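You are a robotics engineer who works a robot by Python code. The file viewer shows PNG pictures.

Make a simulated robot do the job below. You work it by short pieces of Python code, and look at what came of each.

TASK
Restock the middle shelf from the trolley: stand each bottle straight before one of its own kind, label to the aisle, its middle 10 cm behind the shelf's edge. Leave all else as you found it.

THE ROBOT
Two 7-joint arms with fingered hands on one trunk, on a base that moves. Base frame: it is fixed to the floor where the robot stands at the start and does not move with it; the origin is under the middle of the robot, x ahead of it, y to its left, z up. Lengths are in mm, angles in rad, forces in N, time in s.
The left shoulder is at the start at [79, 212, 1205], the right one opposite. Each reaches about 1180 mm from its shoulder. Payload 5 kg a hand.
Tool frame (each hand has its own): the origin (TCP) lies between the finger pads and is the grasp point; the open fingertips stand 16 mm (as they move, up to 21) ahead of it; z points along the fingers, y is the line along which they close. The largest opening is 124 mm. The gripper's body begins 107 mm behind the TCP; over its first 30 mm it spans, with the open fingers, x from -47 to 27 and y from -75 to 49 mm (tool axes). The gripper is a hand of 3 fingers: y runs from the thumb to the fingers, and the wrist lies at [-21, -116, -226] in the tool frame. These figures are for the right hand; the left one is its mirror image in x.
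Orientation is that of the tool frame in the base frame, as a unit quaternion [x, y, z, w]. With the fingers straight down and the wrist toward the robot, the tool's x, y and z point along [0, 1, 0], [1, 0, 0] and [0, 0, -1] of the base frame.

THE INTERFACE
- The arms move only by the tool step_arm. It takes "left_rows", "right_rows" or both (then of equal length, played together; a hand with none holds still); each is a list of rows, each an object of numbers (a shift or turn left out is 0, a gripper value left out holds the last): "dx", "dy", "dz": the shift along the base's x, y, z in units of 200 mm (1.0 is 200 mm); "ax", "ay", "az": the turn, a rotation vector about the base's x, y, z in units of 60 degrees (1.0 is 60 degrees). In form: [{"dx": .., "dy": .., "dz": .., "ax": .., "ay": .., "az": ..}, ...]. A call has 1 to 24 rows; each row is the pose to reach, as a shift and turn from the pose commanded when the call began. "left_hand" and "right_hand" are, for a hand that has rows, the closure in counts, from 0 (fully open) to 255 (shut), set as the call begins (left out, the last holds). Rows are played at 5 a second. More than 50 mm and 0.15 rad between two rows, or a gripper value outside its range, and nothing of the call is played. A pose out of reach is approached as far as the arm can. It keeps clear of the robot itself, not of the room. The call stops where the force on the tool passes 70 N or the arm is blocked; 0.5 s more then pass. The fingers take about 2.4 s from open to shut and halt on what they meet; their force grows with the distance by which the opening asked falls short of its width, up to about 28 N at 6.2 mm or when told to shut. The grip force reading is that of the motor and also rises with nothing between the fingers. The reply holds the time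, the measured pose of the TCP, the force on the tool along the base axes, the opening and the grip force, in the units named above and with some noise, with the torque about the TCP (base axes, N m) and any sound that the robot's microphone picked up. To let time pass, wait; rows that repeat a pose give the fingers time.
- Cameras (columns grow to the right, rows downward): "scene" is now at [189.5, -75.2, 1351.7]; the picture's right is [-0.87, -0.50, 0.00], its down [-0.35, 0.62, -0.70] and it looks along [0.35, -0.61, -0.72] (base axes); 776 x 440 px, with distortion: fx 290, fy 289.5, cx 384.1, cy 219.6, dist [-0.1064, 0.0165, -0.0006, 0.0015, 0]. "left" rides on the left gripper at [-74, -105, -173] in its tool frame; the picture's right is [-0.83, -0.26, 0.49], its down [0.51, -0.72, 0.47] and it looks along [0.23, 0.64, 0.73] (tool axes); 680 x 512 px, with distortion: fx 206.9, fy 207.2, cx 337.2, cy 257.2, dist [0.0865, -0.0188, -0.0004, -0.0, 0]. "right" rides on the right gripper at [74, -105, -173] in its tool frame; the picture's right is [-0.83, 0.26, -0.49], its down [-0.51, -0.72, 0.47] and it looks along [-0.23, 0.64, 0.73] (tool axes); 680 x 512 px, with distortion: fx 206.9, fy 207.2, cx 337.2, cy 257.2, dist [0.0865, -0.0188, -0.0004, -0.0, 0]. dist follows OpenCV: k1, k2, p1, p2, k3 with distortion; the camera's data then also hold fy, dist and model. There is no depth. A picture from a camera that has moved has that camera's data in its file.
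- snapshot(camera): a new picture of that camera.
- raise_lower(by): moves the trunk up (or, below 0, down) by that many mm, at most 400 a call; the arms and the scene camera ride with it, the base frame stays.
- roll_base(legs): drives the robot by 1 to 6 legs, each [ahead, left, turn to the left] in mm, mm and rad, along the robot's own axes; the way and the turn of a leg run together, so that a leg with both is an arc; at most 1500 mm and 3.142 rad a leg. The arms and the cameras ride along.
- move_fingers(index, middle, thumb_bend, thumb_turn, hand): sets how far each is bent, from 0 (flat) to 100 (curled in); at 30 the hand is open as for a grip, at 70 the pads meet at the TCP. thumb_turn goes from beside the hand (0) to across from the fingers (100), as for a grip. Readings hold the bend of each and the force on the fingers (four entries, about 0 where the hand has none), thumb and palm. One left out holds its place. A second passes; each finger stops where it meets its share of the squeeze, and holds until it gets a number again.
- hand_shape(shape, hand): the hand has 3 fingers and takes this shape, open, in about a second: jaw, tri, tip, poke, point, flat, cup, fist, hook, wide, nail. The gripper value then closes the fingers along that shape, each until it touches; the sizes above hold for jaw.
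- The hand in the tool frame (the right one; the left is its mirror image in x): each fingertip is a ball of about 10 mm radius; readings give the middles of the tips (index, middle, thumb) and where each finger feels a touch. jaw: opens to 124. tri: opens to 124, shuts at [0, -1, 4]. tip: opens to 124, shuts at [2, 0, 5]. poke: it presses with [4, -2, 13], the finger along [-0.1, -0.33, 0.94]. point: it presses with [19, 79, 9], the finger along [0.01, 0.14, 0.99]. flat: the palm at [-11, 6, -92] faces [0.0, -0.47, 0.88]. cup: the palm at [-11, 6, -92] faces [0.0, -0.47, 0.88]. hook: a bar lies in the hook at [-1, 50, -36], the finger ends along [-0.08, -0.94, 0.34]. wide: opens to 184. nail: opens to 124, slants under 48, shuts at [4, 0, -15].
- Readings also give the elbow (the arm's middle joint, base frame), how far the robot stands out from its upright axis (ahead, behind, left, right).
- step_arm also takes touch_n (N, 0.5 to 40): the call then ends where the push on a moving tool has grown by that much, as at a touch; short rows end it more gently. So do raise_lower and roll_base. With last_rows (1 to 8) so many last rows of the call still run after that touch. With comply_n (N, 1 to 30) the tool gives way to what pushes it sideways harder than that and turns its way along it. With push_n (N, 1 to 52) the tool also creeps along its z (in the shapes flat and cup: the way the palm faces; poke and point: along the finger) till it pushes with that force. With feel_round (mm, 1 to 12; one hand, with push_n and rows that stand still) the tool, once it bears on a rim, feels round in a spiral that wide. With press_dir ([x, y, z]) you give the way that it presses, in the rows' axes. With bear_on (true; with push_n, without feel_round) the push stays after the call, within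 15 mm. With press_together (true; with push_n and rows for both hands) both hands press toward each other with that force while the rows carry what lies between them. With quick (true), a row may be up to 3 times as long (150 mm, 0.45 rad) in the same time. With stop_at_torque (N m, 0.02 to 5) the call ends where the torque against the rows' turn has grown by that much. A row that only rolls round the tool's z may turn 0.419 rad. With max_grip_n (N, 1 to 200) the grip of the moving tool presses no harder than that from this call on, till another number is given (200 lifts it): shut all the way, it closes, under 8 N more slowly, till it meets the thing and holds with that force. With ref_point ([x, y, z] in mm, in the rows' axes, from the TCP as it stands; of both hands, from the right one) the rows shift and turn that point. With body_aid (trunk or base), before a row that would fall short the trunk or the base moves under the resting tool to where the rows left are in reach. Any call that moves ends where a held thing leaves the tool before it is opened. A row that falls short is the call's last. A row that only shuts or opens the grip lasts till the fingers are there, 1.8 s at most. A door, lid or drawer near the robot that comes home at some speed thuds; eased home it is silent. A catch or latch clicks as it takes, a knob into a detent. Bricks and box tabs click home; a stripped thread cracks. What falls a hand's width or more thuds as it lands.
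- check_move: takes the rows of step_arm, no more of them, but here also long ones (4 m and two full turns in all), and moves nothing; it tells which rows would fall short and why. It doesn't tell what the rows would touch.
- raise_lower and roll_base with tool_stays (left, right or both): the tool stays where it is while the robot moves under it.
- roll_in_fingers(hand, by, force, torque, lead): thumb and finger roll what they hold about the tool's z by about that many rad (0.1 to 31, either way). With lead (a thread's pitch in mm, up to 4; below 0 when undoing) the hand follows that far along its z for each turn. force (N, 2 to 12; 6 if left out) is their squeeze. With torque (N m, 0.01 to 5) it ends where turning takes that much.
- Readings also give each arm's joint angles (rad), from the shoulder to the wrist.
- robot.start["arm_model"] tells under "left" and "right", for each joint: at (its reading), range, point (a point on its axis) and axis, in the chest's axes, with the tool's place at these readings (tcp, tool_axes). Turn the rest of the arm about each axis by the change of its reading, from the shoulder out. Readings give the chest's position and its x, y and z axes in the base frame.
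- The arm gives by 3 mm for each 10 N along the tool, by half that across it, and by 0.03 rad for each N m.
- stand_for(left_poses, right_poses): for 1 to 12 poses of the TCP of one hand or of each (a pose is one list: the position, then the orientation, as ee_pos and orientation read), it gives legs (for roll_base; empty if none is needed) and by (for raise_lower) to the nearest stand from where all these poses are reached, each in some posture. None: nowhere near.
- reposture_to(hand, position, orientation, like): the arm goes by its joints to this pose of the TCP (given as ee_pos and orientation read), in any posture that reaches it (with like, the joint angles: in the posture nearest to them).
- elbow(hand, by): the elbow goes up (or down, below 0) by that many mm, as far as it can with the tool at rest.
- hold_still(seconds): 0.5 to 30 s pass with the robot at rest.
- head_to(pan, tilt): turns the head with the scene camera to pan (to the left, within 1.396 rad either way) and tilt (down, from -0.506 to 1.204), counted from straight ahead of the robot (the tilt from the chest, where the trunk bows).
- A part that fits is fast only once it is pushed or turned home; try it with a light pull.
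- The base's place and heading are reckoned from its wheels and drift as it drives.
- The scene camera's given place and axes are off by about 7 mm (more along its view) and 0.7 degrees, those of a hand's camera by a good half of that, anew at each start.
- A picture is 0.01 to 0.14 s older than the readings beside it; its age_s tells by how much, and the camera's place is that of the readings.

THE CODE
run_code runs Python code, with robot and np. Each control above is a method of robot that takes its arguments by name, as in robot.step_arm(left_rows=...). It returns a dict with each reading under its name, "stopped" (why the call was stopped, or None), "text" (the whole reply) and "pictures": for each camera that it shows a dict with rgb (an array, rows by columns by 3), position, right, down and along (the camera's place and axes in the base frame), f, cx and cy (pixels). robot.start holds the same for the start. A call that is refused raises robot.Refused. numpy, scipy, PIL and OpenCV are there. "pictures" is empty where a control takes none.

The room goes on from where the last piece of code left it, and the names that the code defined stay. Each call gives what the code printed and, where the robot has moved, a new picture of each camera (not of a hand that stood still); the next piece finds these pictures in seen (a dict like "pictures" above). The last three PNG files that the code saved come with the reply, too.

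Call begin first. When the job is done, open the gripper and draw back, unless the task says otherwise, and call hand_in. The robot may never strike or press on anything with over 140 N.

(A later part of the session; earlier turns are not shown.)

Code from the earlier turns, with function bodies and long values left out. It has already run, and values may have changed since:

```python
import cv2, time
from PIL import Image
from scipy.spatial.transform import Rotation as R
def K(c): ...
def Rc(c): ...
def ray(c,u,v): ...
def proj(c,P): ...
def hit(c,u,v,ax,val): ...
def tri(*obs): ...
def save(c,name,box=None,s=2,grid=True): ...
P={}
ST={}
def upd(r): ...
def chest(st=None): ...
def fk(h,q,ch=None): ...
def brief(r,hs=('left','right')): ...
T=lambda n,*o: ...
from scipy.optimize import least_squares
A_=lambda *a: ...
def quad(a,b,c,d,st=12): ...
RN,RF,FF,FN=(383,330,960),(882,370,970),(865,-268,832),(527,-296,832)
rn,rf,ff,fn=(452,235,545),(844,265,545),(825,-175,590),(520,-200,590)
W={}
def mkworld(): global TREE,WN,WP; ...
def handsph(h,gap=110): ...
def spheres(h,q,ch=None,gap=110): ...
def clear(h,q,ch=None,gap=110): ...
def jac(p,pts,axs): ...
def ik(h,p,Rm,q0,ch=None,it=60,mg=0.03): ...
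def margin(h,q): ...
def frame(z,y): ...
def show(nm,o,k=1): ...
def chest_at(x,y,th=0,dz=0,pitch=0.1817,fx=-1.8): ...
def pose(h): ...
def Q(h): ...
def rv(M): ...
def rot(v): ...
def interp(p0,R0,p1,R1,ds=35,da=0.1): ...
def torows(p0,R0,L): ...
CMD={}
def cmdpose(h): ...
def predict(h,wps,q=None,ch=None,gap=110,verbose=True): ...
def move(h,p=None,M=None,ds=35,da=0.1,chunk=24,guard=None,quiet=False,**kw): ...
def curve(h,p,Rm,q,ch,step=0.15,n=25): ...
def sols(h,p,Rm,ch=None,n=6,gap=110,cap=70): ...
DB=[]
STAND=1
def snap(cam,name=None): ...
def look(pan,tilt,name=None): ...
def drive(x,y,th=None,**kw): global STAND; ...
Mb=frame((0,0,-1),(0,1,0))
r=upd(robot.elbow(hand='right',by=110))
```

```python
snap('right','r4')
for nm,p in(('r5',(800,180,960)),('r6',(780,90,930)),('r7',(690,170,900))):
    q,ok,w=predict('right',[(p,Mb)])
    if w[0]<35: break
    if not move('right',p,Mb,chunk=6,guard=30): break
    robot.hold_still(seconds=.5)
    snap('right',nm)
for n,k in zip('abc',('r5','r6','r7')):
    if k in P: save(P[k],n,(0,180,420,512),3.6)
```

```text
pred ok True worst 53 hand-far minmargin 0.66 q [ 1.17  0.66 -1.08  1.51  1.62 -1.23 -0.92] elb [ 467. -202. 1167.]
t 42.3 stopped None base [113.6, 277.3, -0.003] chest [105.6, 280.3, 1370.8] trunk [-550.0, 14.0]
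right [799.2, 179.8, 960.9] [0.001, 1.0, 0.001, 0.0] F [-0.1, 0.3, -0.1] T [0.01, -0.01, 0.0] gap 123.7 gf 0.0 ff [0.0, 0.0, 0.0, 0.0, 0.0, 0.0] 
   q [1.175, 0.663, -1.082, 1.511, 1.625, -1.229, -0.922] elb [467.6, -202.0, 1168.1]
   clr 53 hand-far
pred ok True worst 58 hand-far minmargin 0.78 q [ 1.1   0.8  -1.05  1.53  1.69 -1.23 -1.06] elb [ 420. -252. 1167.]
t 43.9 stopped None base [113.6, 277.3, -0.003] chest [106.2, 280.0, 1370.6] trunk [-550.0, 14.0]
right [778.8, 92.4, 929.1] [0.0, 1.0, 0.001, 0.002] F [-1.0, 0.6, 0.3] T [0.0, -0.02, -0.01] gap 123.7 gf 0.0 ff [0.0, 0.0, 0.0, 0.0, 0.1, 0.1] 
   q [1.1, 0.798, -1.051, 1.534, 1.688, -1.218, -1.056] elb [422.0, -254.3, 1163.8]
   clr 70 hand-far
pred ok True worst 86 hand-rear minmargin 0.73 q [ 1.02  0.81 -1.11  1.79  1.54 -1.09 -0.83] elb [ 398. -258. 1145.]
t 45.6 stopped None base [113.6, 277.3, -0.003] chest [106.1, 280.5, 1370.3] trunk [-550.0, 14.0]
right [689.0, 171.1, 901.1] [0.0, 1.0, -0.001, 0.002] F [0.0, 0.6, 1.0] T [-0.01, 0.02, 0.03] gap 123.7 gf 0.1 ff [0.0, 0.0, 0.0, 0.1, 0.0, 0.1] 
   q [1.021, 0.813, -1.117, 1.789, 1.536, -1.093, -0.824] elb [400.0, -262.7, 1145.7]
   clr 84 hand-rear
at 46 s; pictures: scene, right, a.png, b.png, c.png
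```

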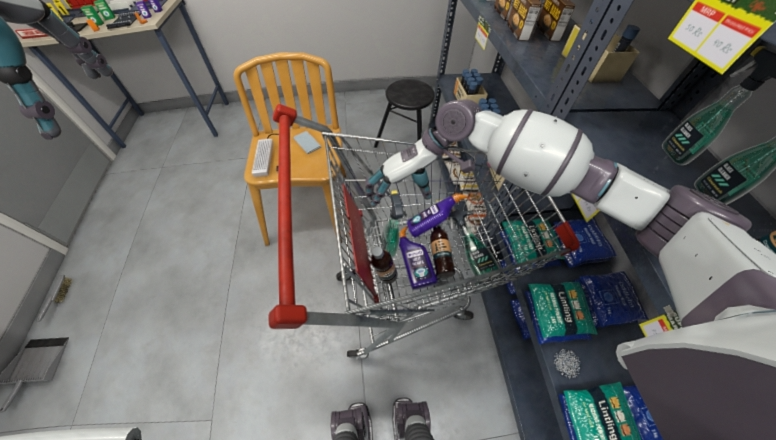

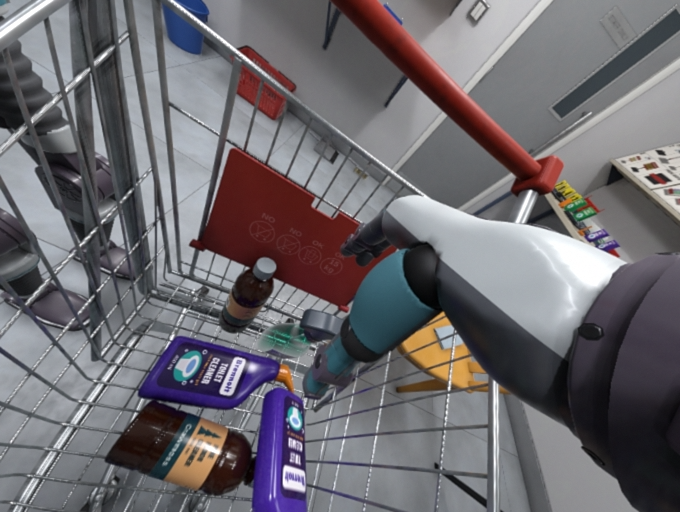

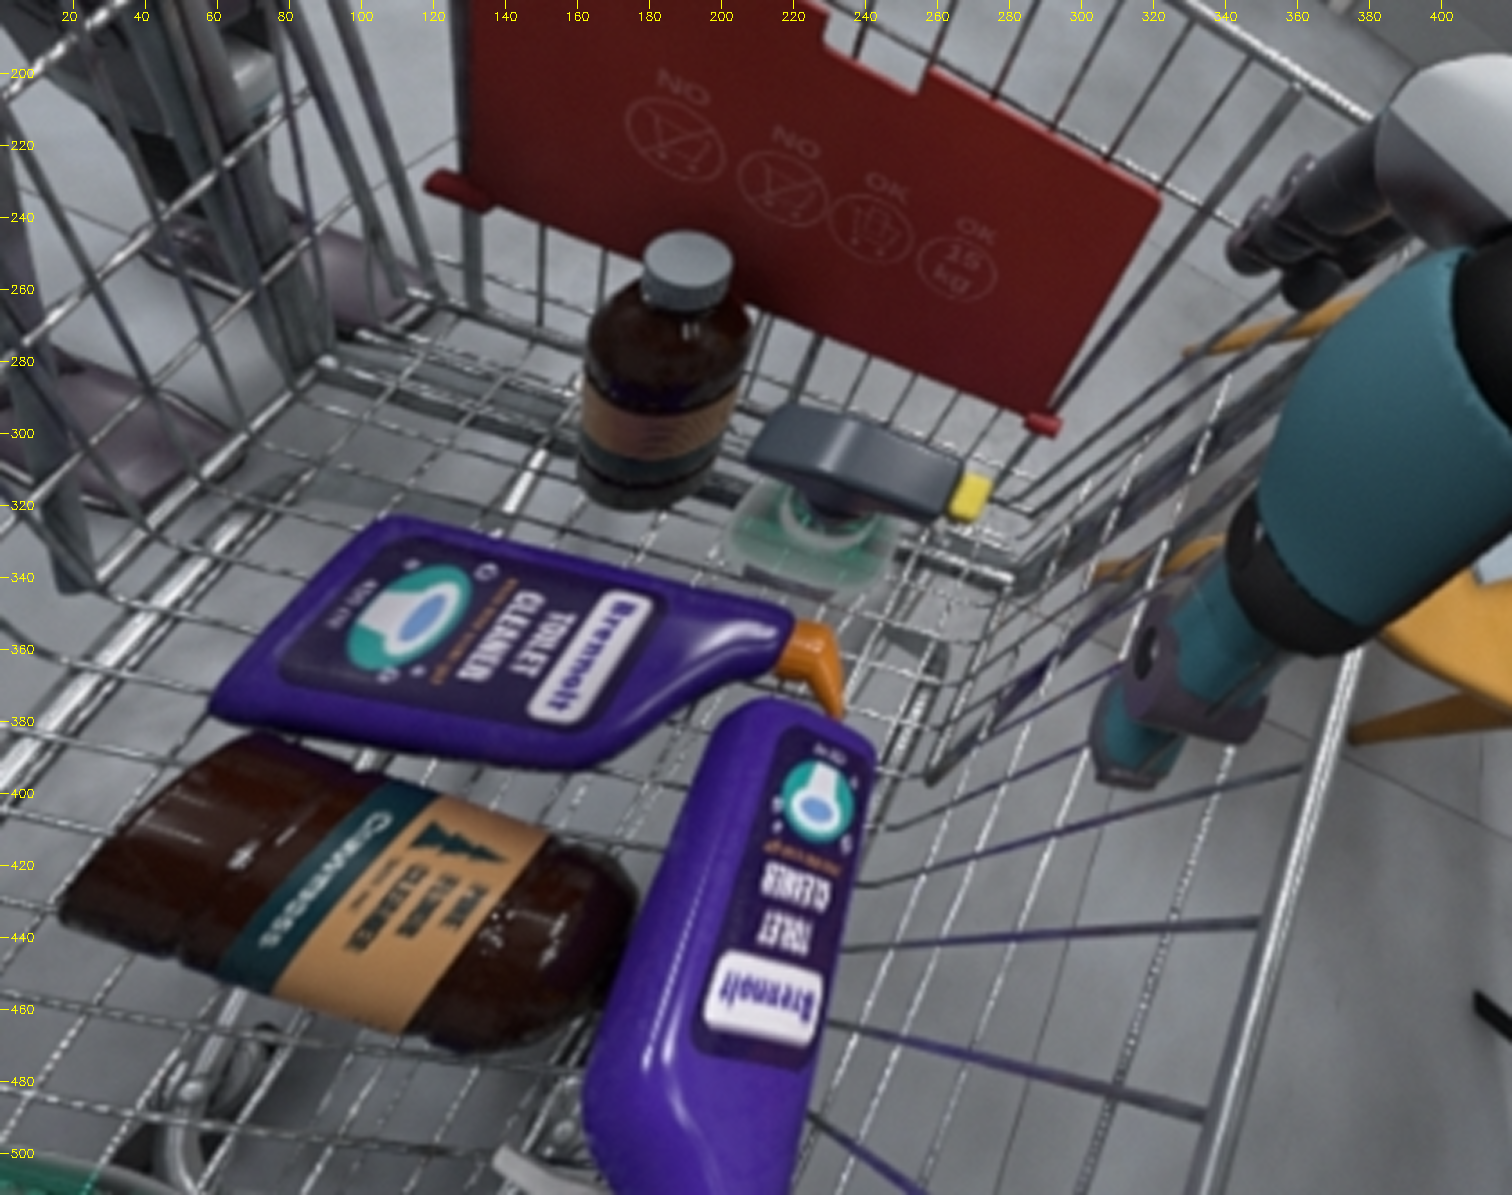

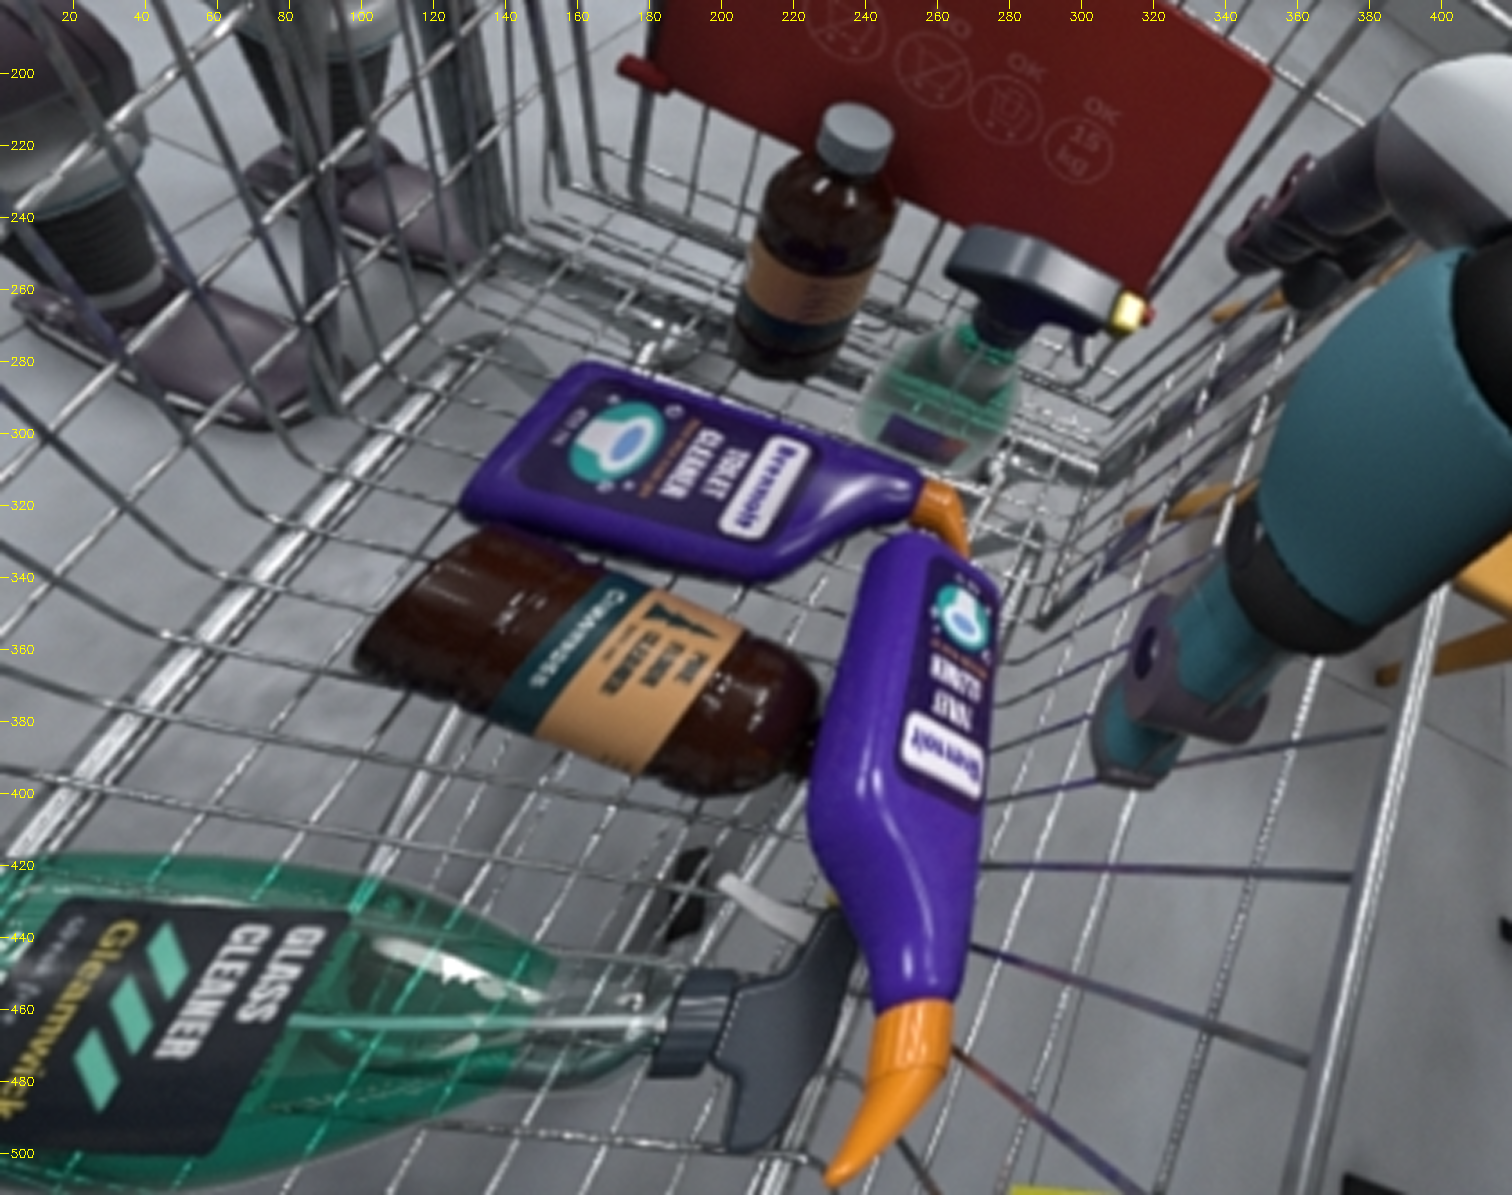

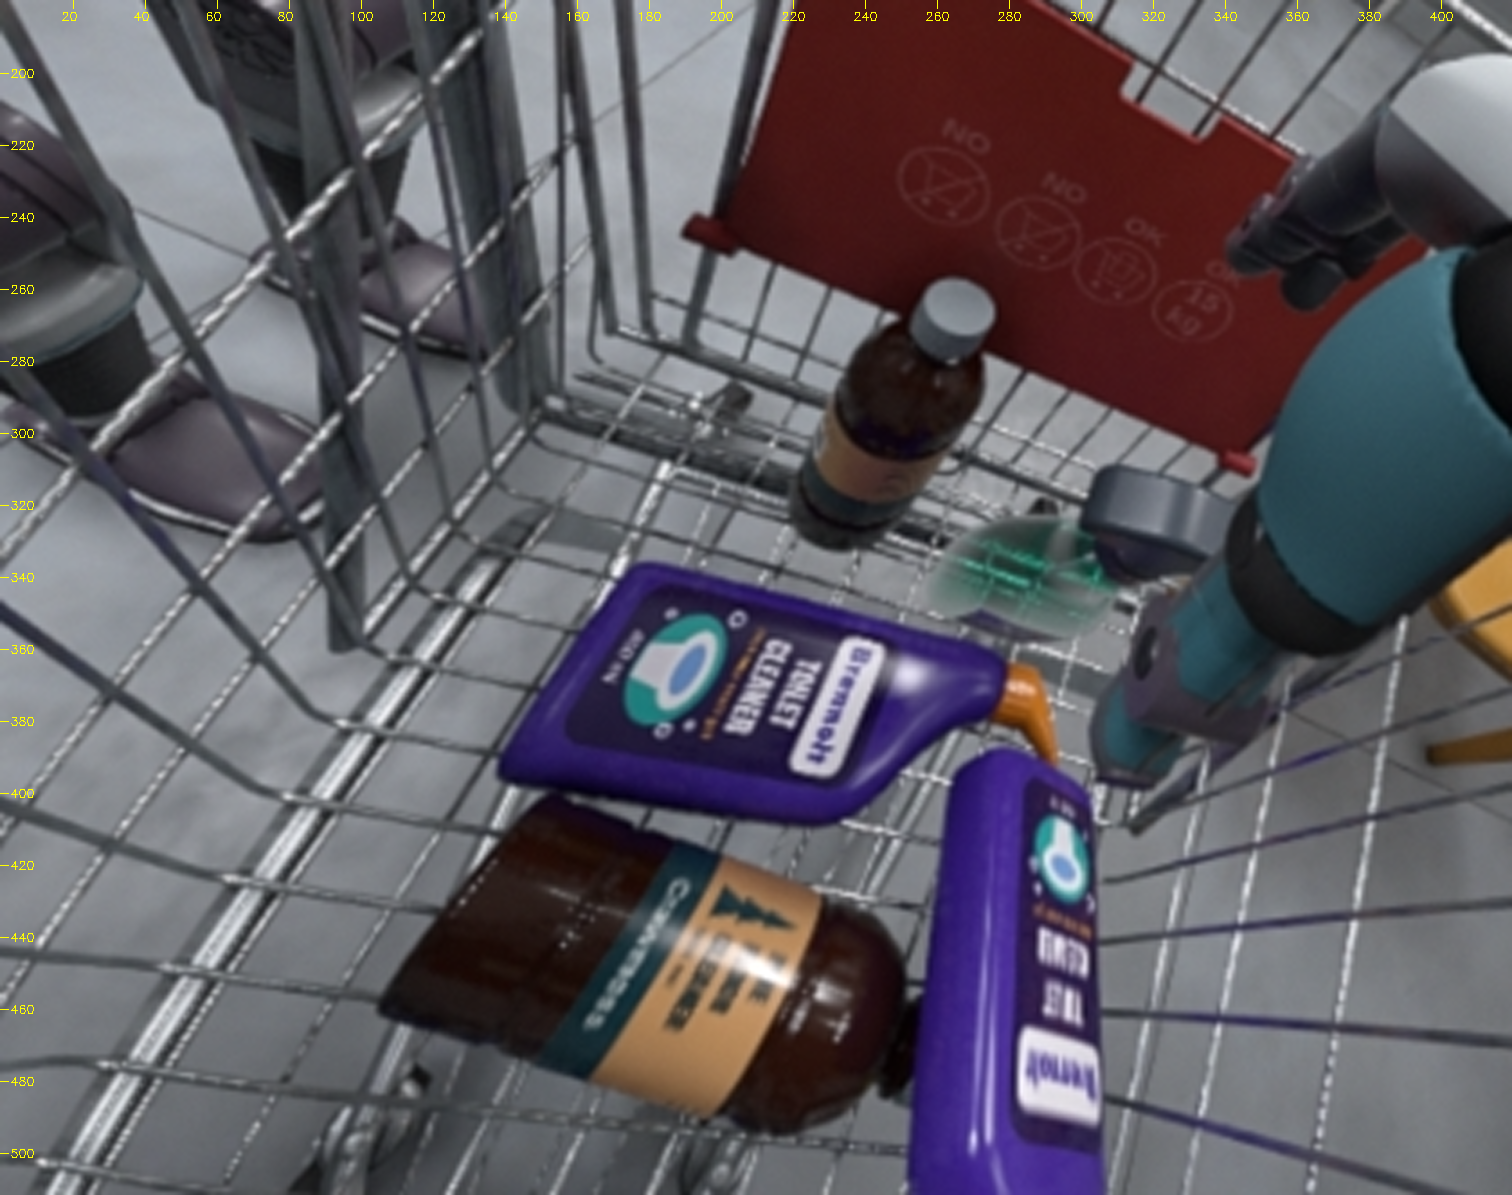

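```python
from scipy.sparse import lil_matrix
sift=cv2.SIFT_create(nfeatures=2500,contrastThreshold=0.025)
def und(c,uv): return cv2.undistortPointsIter(np.array(uv,float).reshape(-1,1,2),K(c),np.array(c['dist'],float),None,None,(3,50,1e-8))[:,0]
def feats(c):
    if 'kp' not in c:
        g=cv2.cvtColor(c['rgb'],cv2.COLOR_RGB2GRAY);g=cv2.resize(g,None,fx=2,fy=2,interpolation=cv2.INTER_CUBIC)
        kp,de=sift.detectAndCompute(g,None);uv=(np.array([k.pt for k in kp])+.5)/2-.5-0.125
        de=np.sqrt(de/de.sum(1,keepdims=True)).astype(np.float32)
        c['kp']=uv;c['de']=de;c['n']=und(c,uv)
    return c
MATCH={}
bf=cv2.BFMatcher()
def match(i,j):
    if (i,j) in MATCH: return MATCH[(i,j)]
    a,b=feats(DB[i]),feats(DB[j]);out=[]
    m=bf.knnMatch(a['de'],b['de'],k=2)
    ii=np.array([(x.queryIdx,x.trainIdx) for x,y in m if x.distance<.75*y.distance]).reshape(-1,2)
    if len(ii):
        da=np.c_[a['n'][ii[:,0]],np.ones(len(ii))]@Rc(a).T;db=np.c_[b['n'][ii[:,1]],np.ones(len(ii))]@Rc(b).T
        da/=np.linalg.norm(da,axis=1)[:,None];db/=np.linalg.norm(db,axis=1)[:,None]
        t=b['position']-a['position'];cs=(da*db).sum(1);den=1-cs**2+1e-9
        sa=(da@t-cs*(db@t))/den;sb=(cs*(da@t)-db@t)/den
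        gap=np.linalg.norm(da*sa[:,None]-t-db*sb[:,None],axis=1)
        ok=(sa>250)&(sb>250)&(sa<3500)&(gap<8+0.02*np.minimum(sa,sb))&(cs<np.cos(.04))
        out=ii[ok]
    MATCH[(i,j)]=out;return out
def tracks(idx):
    par={}
    def f(x):
        while par.setdefault(x,x)!=x: par[x]=par[par[x]];x=par[x]
        return x
    for a in idx:
        for b in idx:
            if a<b:
                mm=match(a,b)
                if len(mm)>=6:
                    for u,v in mm: par[f((a,u))]=f((b,v))
    G={}
    for x in list(par): G.setdefault(f(x),[]).append(x)
    return [g for g in G.values() if len({a for a,_ in g})==len(g) and len(g)>=3]
CAL={'scene':np.zeros(6),'left':np.zeros(6),'right':np.zeros(6)};SO={}
def corr(c,cal=None,so=None):
    cal=CAL[c['cam']] if cal is None else cal; so=SO.get(c['stand'],np.zeros(3)) if so is None else so
    R0=Rc(c);p=c['position']+R0@cal[:3];M=R0@rot(cal[3:]/1000)
    Z=rot([0,0,so[2]/1000]);return Z@p+A_(so[0],so[1],0),Z@M
def fixc(c):
    p,M=corr(c);d=dict(c);d.update(position=p,right=M[:,0],down=M[:,1],along=M[:,2]);return d
def ba(idx,ref,rounds=4,maxn=2500):
    tr=tracks(idx);tr=sorted(tr,key=lambda g:-len(g))[:maxn]
    stands=sorted({DB[i]['stand'] for i in idx}-{ref});cams=['scene','left','right']
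    oi=np.array([a for g in tr for a,_ in g]);on=np.array([DB[a]['n'][k] for g in tr for a,k in g]);ot=np.array([t for t,g in enumerate(tr) for _ in g])
    fo=np.array([DB[a]['f'] for a in oi]);w=np.ones(len(oi))
    def unpack(x): return {c:x[6*k:6*k+6] for k,c in enumerate(cams)},{**{s_:x[18+3*k:21+3*k] for k,s_ in enumerate(stands)},ref:np.zeros(3)}
    def res(x,full=False):
        cal,so=unpack(x);Ps=np.zeros((len(DB),3));Ms=np.zeros((len(DB),3,3))
        for i in idx: Ps[i],Ms[i]=corr(DB[i],cal[DB[i]['cam']],so[DB[i]['stand']])
        d=np.einsum('nij,nj->ni',Ms[oi],np.c_[on,np.ones(len(on))]);d/=np.linalg.norm(d,axis=1)[:,None]
        ww=w.copy()
        for _ in range(2):
            M=(np.eye(3)-d[:,:,None]*d[:,None,:])*ww[:,None,None];A=np.zeros((len(tr),3,3));b=np.zeros((len(tr),3))
            np.add.at(A,ot,M);np.add.at(b,ot,np.einsum('nij,nj->ni',M,Ps[oi]))
            X=np.linalg.solve(A+1e-9*np.eye(3),b[:,:,None])[:,:,0];ww=w*(1000/np.maximum(np.linalg.norm(X[ot]-Ps[oi],axis=1),200))**2
        q=np.einsum('nji,nj->ni',Ms[oi],X[ot]-Ps[oi]);e=(q[:,:2]/np.maximum(q[:,2:],30)-on)*fo[:,None]
        if full: return e,X
        pri=np.r_[x[:3]/7,x[3:6]/12,x[6:9]/4,x[9:12]/7,x[12:15]/4,x[15:18]/7,x[18:]/8]
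        return np.r_[(e*np.sqrt(w)[:,None]).ravel(),pri*1.5]
    x=np.r_[np.concatenate([CAL[c] for c in cams]),np.zeros(3*len(stands))]
    for k in range(rounds):
        e,X=res(x,True);en=np.linalg.norm(e,axis=1);sc=[3,1.5,1,.8,.7,.7][k];w=1/(1+(en/sc)**2)**2+1e-6
        if k==0: print('start med',np.median(en),'tracks',len(tr),'obs',len(oi))
        x=least_squares(res,x,max_nfev=5,diff_step=None,x_scale=1.).x
    e,X=res(x,True);en=np.linalg.norm(e,axis=1);print('end med',np.median(en))
    cal,so=unpack(x);CAL.update(cal);SO.clear();SO.update(so)
    for c in cams:print(c,CAL[c].round(1))
    print({k:v.round(1).tolist() for k,v in SO.items()})
    return tr,X,en,oi,ot
look(-1.1,0.5);look(-0.1,1.0)
t0=time.time();out=ba(list(range(len(DB))),STAND,5);print(time.time()-t0)
```

```text
start med 0.8423983919627948 tracks 2043 obs 8533
end med 0.24482614181908338
scene [ 5.1 -1.1  5.1 -0.   8.   2.2]
left [ 2.  -0.8 -3.1 -1.4  3.1 -4.3]
right [ 0.2 -1.1 -2.2 -5.8  6.5 -2.3]
{0: [0.5, 0.5, -1.8], 1: [1.5, 0.5, 0.0], 2: [0.4, 1.2, -0.7], 3: [0.0, 0.0, 0.0]}
216.14652061462402
at 49 s; pictures: scene
```

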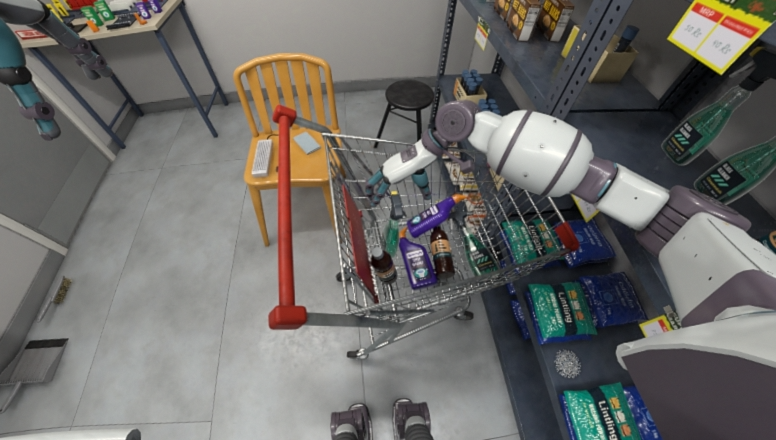

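```python
def C(k): return fixc(P[k] if isinstance(k,str) else k)
PT={}
def T(n,*o):
    X,e=tri(*[(C(k),u,v) for k,u,v in o]);PT[n]=X;print(n,X.round(1),e.round(1));return X
def px(X,Y,box=(0,180),s=3.6): return (box[0]+X/s-.5,box[1]+Y/s-.5)
T('G2 nozzle',('r5',*px(970,497)),('r6',*px(1128,312)),('r1',271,375),('r0',154,330),('s9',333.3,164.8),('l1',398,266.5))
T('G2 rear',('r5',*px(768,432)),('r6',*px(957,245)),('r7',*px(1090,487)),('r1',254,417.5),('r0',121.5,375))
T('B2 cap',('r5',*px(688,260)),('r6',*px(855,125)),('r7',*px(958,305)),('r1',191,455),('r0',38,413))
T('P1 logo',('r5',*px(422,618)),('r6',*px(628,443)),('r7',*px(688,672)),('r1',241.3,467),('r0',138.5,438.7))
T('P1 brand',('r5',*px(590,657)),('r6',*px(764,488)),('r7',*px(838,707)),('r1',252.7,431),('r0',158.3,401))
T('P1 brandL',('r5',*px(632,597)),('r6',*px(790,441)),('r7',*px(864,642)))
T('P1 brandR',('r5',*px(550,717)),('r6',*px(738,535)),('r7',*px(812,773)))
T('P2 logo',('r5',*px(817,808)),('r6',*px(966,630)),('r7',*px(1068,876)),('r1',284.5,380),('r0',207,349))
T('P2 brand',('r5',*px(763,998)),('r6',*px(942,756)),('r7',*px(1057,1075)),('r0',232,351))
T('P2 brandL',('r5',*px(820,1003)),('r6',*px(982,775)),('r7',*px(1098,1083)))
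T('P2 brandR',('r5',*px(706,993)),('r6',*px(903,738)),('r7',*px(1018,1067)))
T('P2 tip',('r6',*px(833,1182)),('r0',274,360),('l1',472,233),('s9',421,166))
T('B1 treetop',('r5',*px(507,860)),('r6',*px(722,640)),('r7',*px(795,924)))
T('B1 C',('r5',*px(374,828)),('r6',*px(615,598)),('r7',*px(680,890)))
T('B1 s',('r5',*px(268,940)),('r6',*px(540,682)),('r7',*px(594,1022)))
T('flap hinge n',('r5',*px(440,182)),('r6',*px(630,68)),('r7',*px(695,228)))
T('flap hinge f',('r5',*px(1045,424)),('r7',*px(1240,461)),('r0',126,310))
T('flap top f',('r5',*px(1160,200)),('r6',*px(1272,72)),('r0',60,283))
T('flap notch',('r5',*px(917,95)),('r7',*px(1198,141)))
T('b1 cap',('s8',413.7,155.5),('s3',314.7,273),('s4',517,315.5),('s0',432,58),('s11',321,200))
T('b2 cap',('s8',466.5,160),('s3',388,278),('s4',610,338),('s0',514,72),('s11',366,203))
T('g1 nozzle',('s8',297,123.5),('s3',162,228.5),('s4',374,250))
T('g2 nozzle',('s8',339.5,125),('s3',215,231.5),('s4',420,258))
T('p1 tip',('s8',560,155.5),('s3',513,266),('s0',682,84),('s11',441.5,197))
T('p2 tip',('s8',632.5,163.5),('s3',607,270))
T('scratch',('s8',419,92),('s3',260,213),('s4',511,256),('s11',336,180))
T('scratch2',('s8',531,76.5),('s3',467.5,180.5),('s11',384,172))
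```

```text
G2 nozzle [759.6 177.7 835. ] [1.1 0.7 0.7 1.3 1.1 1.1]
G2 rear [683.2 173.3 819.2] [2.5 1.1 3.7 1.9 0.8]
B2 cap [606.6 243.8 764.3] [0.9 1.9 2.1 1.  2.1]
P1 logo [591.9 102.4 613.7] [0.7 1.7 0.5 1.3 3.7]
P1 brand [658.5 110.4 608.1] [1.1 1.1 0.5 0.7 1.3]
P1 brandL [654.6 138.2 607.6] [1.6 1.3 0.4]
P1 brandR [661.6  83.8 614.8] [0.2 0.3 0.2]
P2 logo [790.4  82.2 628. ] [1.6 1.6 3.1 1.5 2.2]
P2 brand [801.4  22.6 659.5] [0.3 0.6 0.3 0.7]
P2 brandL [827.2  23.  644.6] [0.6 0.3 0.5]
P2 brandR [777.6  22.6 675.5] [1.1 0.2 1. ]
P2 tip [814.4 -92.6 703.8] [1.6 1.4 1.  0.1]
B1 treetop [684.5  37.8 625.2] [0.7 0.9 0.5]
B1 C [636.8  37.9 634.6] [1.3 0.5 0.9]
B1 s [634.1   2.3 636.1] [0.3 0.5 0.3]
flap hinge n [481.2 260.3 684.1] [0.3 0.3 0.3]
flap hinge f [798.2 288.4 685.5] [0.9 1.  0.3]
flap top f [768.4 320.  883.8] [1.4 1.1 0.2]
flap notch [655.4 315.7 862.2] [0.8 0.8]
b1 cap [ 368.5 -566.2 1208.9] [1.5 1.3 0.8 2.6 0.6]
b2 cap [ 234.3 -562.6 1211.6] [1.3 0.4 2.4 2.1 0.4]
g1 nozzle [ 727.5 -578.9 1273.7] [1.8 0.2 2. ]
g2 nozzle [ 584.  -576.6 1275.2] [1.  0.5 1.3]
p1 tip [  30.1 -567.2 1243. ] [1.4 1.  2.7 0.5]
p2 tip [-116.5 -564.5 1244.1] [0.1 0.1]
scratch [ 271.2 -290.3 1373.7] [20.4 11.8 17.5 49.3]
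scratch2 [ 140.6 -307.1 1395.9] [2.  1.2 1. ]
at 49 s; pictures: none, as the robot has not moved
```

```python
W['flap']=quad((481,260,684),(798,288,685),(770,320,885),(495,296,885))
RN,RF=(383,322,962),(882,364,968);rn,rf=(452,235,548),(844,265,548)
W['near']=quad(RN,FN,fn,rn);W['far']=quad(RF,FF,ff,rf);W['rear']=quad(RN,RF,rf,rn)
YE=-305;ZS=997
def shelfw():
    W['mid']=np.vstack([quad((-190,YE,ZS),(1800,YE,ZS),(1800,-650,ZS),(-190,-650,ZS),15),quad((-190,YE,ZS),(1800,YE,ZS),(1800,YE,ZS-90),(-190,YE,ZS-90))])
shelfw();mkworld()
def unit(v): v=np.array(v,float);return v/np.linalg.norm(v)
def fix(h,p,M,**kw):
    pm,Mm=pose(h);d=np.array(p)-pm;w=rv(M@Mm.T)
    r=upd(robot.step_arm(**{h+'_rows':torows(pm,Mm,[(np.array(p,float),M)]*2)},**kw));CMD[h]=(np.array(p,float),M);return r
def grip(h,c,n=3,**kw):
    r=upd(robot.step_arm(**{h+'_rows':[{}]*n,h+'_hand':c},**kw));brief(r,(h,));print('   tips',r[h+'_fingertips'])
    ex=[l for l in r['text'].split('\n') if not l.startswith(('left_','right_','chest','head','stands','trunk','robot x','time'))]
    if ex: print(ex)
    return r
upG=unit((-0.012,0.14,0.99))
MG=frame(-upG,(-0.06,0.99,-0.14))
pG=A_(713,173,821)
move('right',pG+upG*60,MG,right_hand=100)
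grip('right',100)
a=snap('right');b=look(-0.1,1.0)
def mark(c,pts,name,box=None,s=3):
    c=C(c);im=c['rgb'];x0,y0,x1,y1=box or (0,0,im.shape[1],im.shape[0])
    o=cv2.resize(np.ascontiguousarray(im[y0:y1,x0:x1]),None,fx=s,fy=s,interpolation=cv2.INTER_CUBIC)
    for X in pts:
        X=np.atleast_2d(np.array(X,float));uv=(proj(c,X)-[x0,y0]+.5)*s
        if len(uv)==1: cv2.drawMarker(o,tuple(map(int,uv[0])),(255,0,0),cv2.MARKER_CROSS,10,1)
        else: cv2.polylines(o,[np.round(uv*8).astype(np.int32)],False,(255,0,255),1,cv2.LINE_AA,3)
    st=50 if s<3.5 else 20
    for x in range((x0//st+1)*st,x1,st):
        X=int((x-x0+.5)*s); cv2.line(o,(X,0),(X,8),(255,255,0),1); cv2.putText(o,str(x),(X-12,20),0,.4,(255,255,0),1)
    for y in range((y0//st+1)*st,y1,st):
        Y=int((y-y0+.5)*s); cv2.line(o,(0,Y),(8,Y),(255,255,0),1); cv2.putText(o,str(y),(10,Y+4),0,.4,(255,255,0),1)
    Image.fromarray(o).save(name+'.png')
def tips(h):
    p,M=pose(h);return [p+M@np.array(t) for t in ST[h+'_fingertips']]
mark(b,tips('right')+[pG],'a',(320,110,520,300),5)
mark(a,tips('right')+[pG],'b',(200,200,460,440),4)
```

```text
t 50.3 stopped None base [113.7, 277.3, -0.003] chest [106.2, 280.3, 1369.7] trunk [-550.0, 14.0]
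right [712.5, 182.2, 879.7] [-0.029, 0.997, -0.071, 0.001] F [-0.4, 0.2, -0.4] T [0.01, -0.02, 0.0] gap 87.8 gf 9.6 ff [0.1, 0.0, 0.0, 0.0, 0.0, 0.0] 
   q [1.087, 0.717, -1.185, 1.7, 1.443, -1.196, -0.815] elb [439.2, -224.5, 1143.2]
   clr 45 hand-flap
t 51.2 stopped None base [113.6, 277.3, -0.003] chest [105.6, 280.3, 1371.2] trunk [-550.0, 14.0]
right [712.1, 182.0, 880.0] [-0.03, 0.997, -0.07, 0.002] F [0.3, -0.3, -0.5] T [-0.01, 0.04, 0.01] gap 75.5 gf 0.1 ff [0.0, 0.0, 0.0, 0.0, 0.0, 0.0] 
   q [1.087, 0.717, -1.185, 1.702, 1.443, -1.192, -0.815] elb [435.9, -224.6, 1143.4]
   tips [[7.8, 47.4, 5.4], [-15.2, 46.9, 5.1], [0.3, -47.3, 4.0]]
["right joints allow a turn about the tool's z of: [3.316, -2.618]"]
at 52 s; pictures: scene, right, a.png, b.png
```

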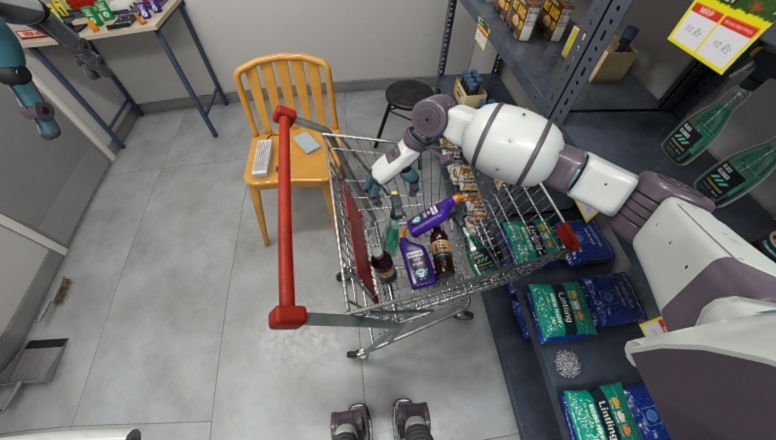

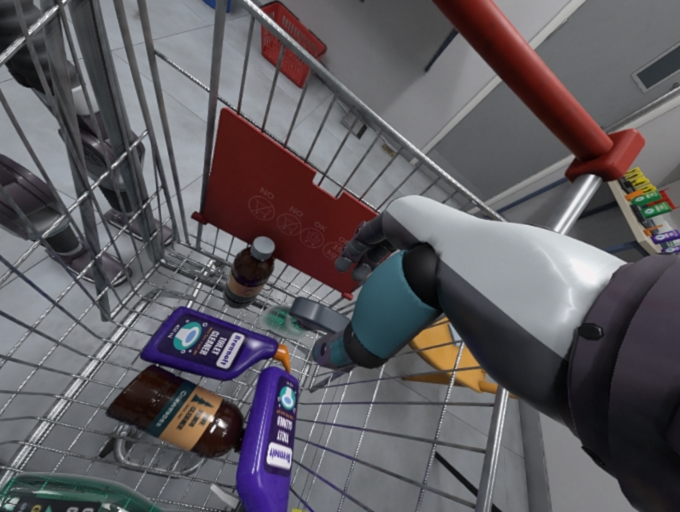

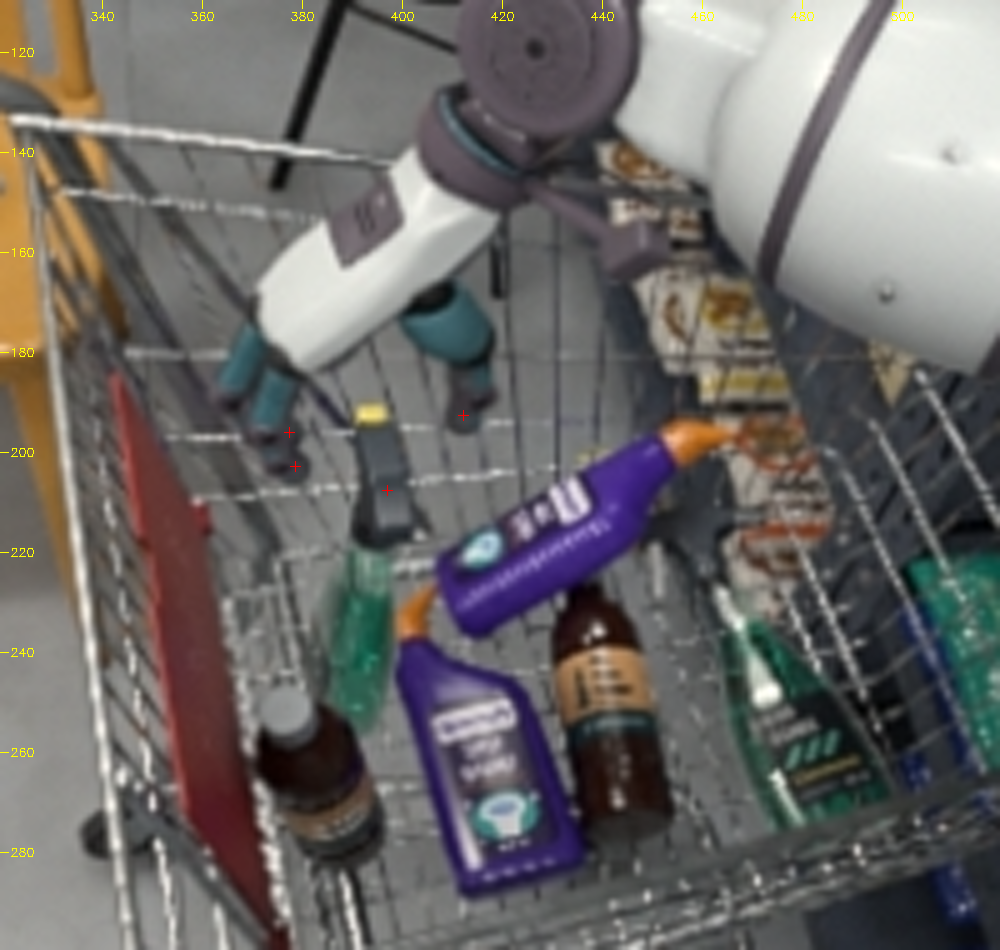

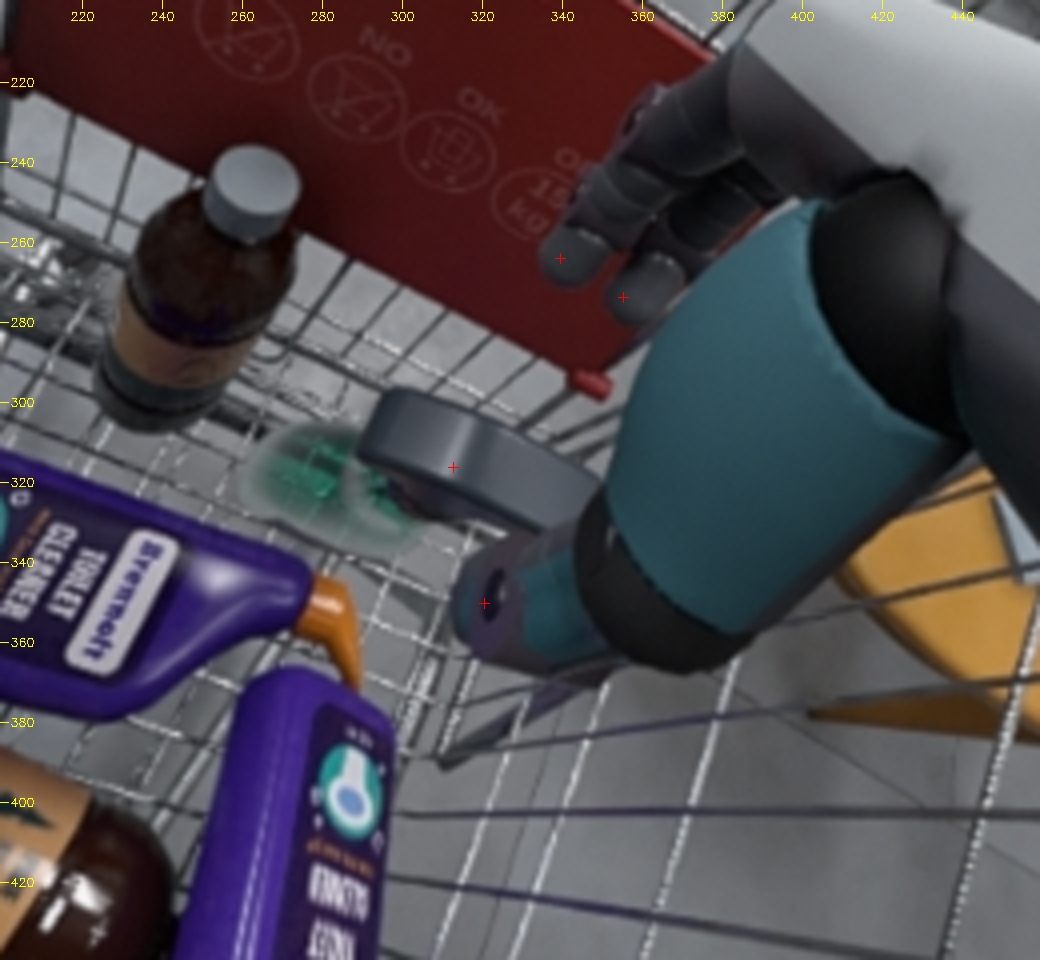

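```python
pG=A_(714,173,824)
if move('right',pG,MG,ds=15,touch_n=6):
    grip('right',255,n=8)
    a=snap('right');mark(a,tips('right'),'a',(200,200,460,440),4)
    b=snap('scene');mark(b,tips('right'),'b',(320,110,520,300),5)
```

```text
t 54.9 stopped None base [113.6, 277.3, -0.003] chest [105.5, 280.2, 1371.1] trunk [-550.0, 14.0]
right [712.2, 175.1, 823.0] [-0.03, 0.997, -0.07, 0.002] F [-0.4, 0.2, -0.3] T [-0.01, 0.0, 0.04] gap 75.9 gf 0.1 ff [0.0, 0.1, 0.0, 0.0, 0.1, 0.0] 
   q [1.028, 0.698, -1.196, 1.627, 1.419, -1.138, -0.887] elb [424.8, -215.7, 1124.1]
   clr 41 hand-flap
t 58.5 stopped None base [113.6, 277.3, -0.003] chest [105.6, 280.3, 1371.2] trunk [-550.0, 14.0]
right [712.4, 175.5, 823.2] [-0.031, 0.997, -0.068, 0.002] F [-0.3, 0.5, 0.1] T [0.16, 0.01, 0.03] gap 17.8 gf 28.0 ff [17.8, 9.1, 0.1, 0.1, 26.4, 0.0] 
   q [1.028, 0.698, -1.194, 1.627, 1.422, -1.136, -0.892] elb [424.2, -214.3, 1122.0]
   tips [[8.4, 17.2, 4.9], [-14.9, 18.1, 4.5], [-0.2, -23.3, 3.8]]
["right joints allow a turn about the tool's z of: [3.491, -2.618]"]
at 58 s; pictures: scene, right, a.png, b.png
```

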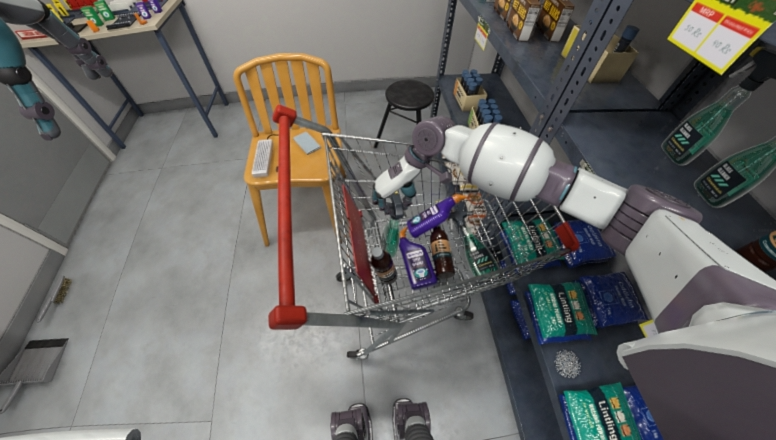

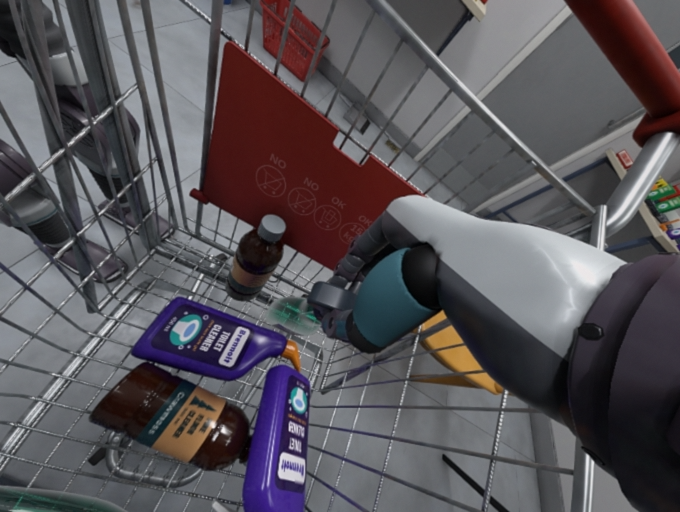

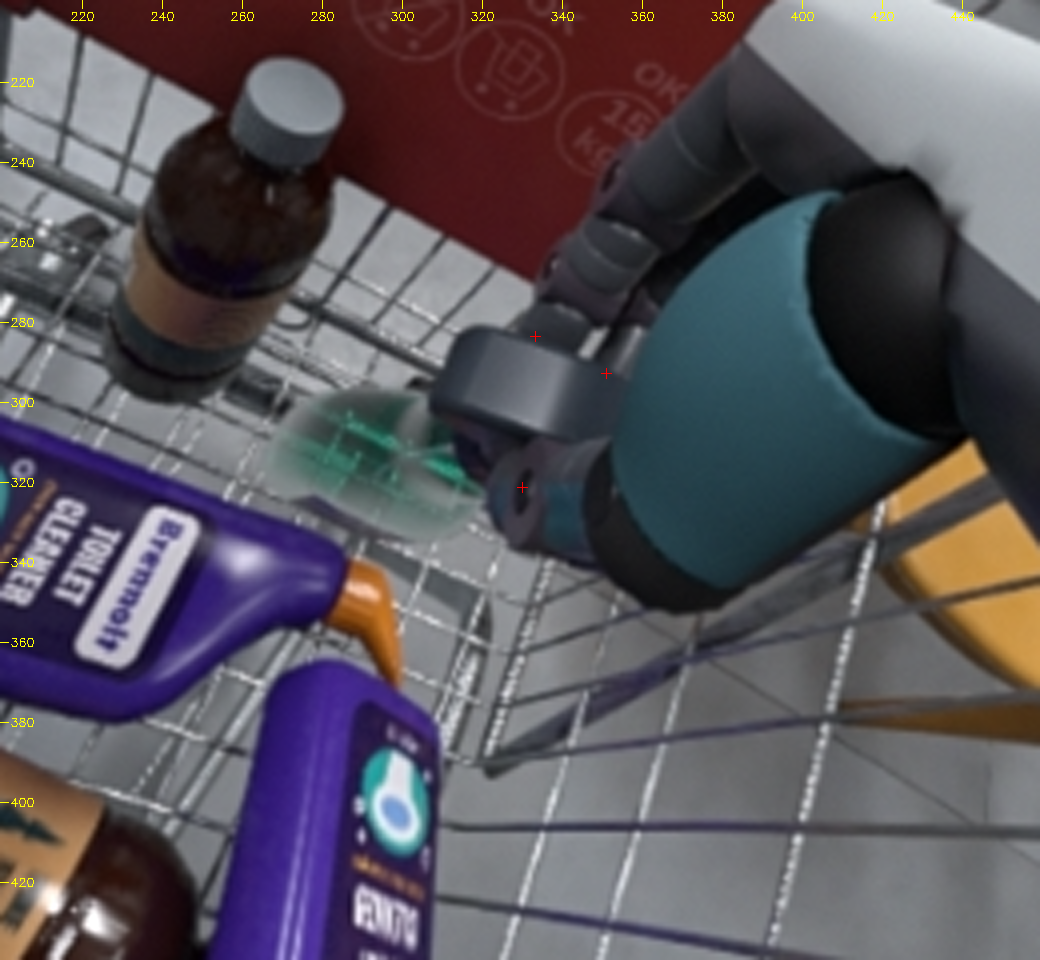

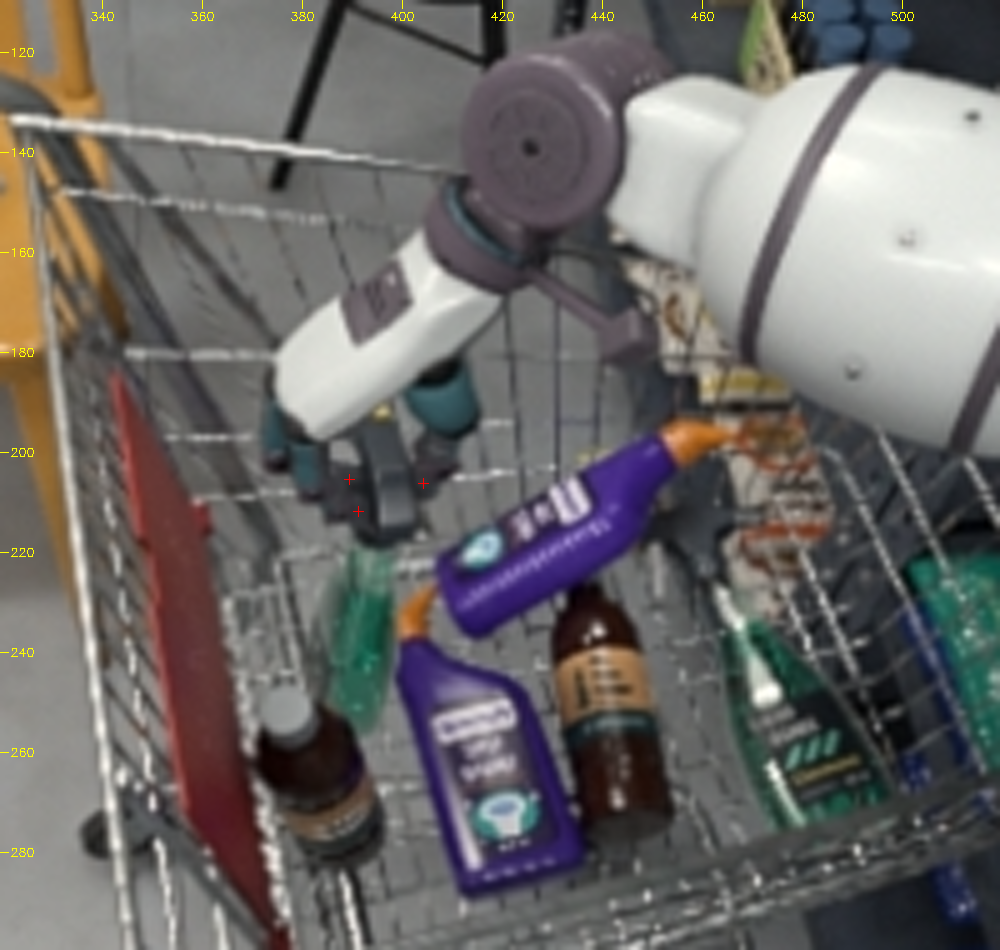

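```python
def weigh(h,t=.8):
    r=upd(robot.hold_still(seconds=t));print(h,'F',r[h+'_force'],'T',r[h+'_ft_torque'],'gap',r[h+'_finger_gap'],'ff',r[h+'_finger forces'],r[h+'_ee_pos']);return r
move('right',pG+upG*30,MG,ds=8);weigh('right')
if ST['right_finger_gap']>12 and ST['right_force'][2]<-2:
    move('right',pG+upG*120,MG,ds=15)
    move('right',(700,170,1150),frame((0,0,-1),(0,1,0)),ds=25,chunk=7,guard=30);weigh('right')
```

```text
t 59.7 stopped None base [113.6, 277.3, -0.003] chest [105.9, 280.2, 1371.3] trunk [-550.0, 14.0]
right [712.1, 176.6, 854.6] [-0.03, 0.997, -0.071, 0.001] F [0.1, 0.7, -5.8] T [-0.01, 0.02, 0.03] gap 17.7 gf 28.0 ff [17.4, 8.2, 0.0, 0.2, 25.7, 0.1] 
   q [1.063, 0.712, -1.194, 1.669, 1.433, -1.166, -0.848] elb [433.3, -222.9, 1133.5]
   clr 44 hand-flap
right F [-1.1, 0.5, -5.3] T [-0.01, 0.03, -0.03] gap 17.7 ff [17.6, 8.2, 0.0, 0.1, 25.7, 0.0] [712.1, 176.7, 854.6]
t 62.2 stopped None base [113.6, 277.3, -0.003] chest [105.3, 280.3, 1371.7] trunk [-550.0, 14.0]
right [711.8, 190.8, 943.0] [-0.03, 0.997, -0.071, 0.001] F [-0.6, 0.2, -5.6] T [0.04, 0.0, 0.01] gap 17.7 gf 28.2 ff [17.6, 8.2, 0.0, 0.0, 25.9, 0.0] 
   q [1.148, 0.724, -1.161, 1.765, 1.475, -1.26, -0.744] elb [446.7, -226.7, 1165.0]
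   clr 62 hand-flap
t 65.5 stopped None base [113.6, 277.3, -0.003] chest [105.9, 280.2, 1371.3] trunk [-550.0, 14.0]
right [698.8, 171.7, 1150.8] [-0.001, 1.0, -0.001, 0.002] F [-0.3, -0.1, -4.8] T [-0.09, -0.02, 0.04] gap 17.7 gf 28.5 ff [17.0, 8.5, 0.0, 0.0, 25.9, 0.1] 
   q [1.309, 0.827, -0.976, 1.902, 1.73, -1.37, -0.599] elb [445.3, -266.2, 1240.1]
   clr 65 fore-up
right F [0.3, 0.7, -5.8] T [-0.11, 0.04, 0.0] gap 17.7 ff [17.0, 8.4, 0.0, 0.0, 26.0, 0.1] [698.9, 171.6, 1150.8]
at 66 s; pictures: scene, right
```

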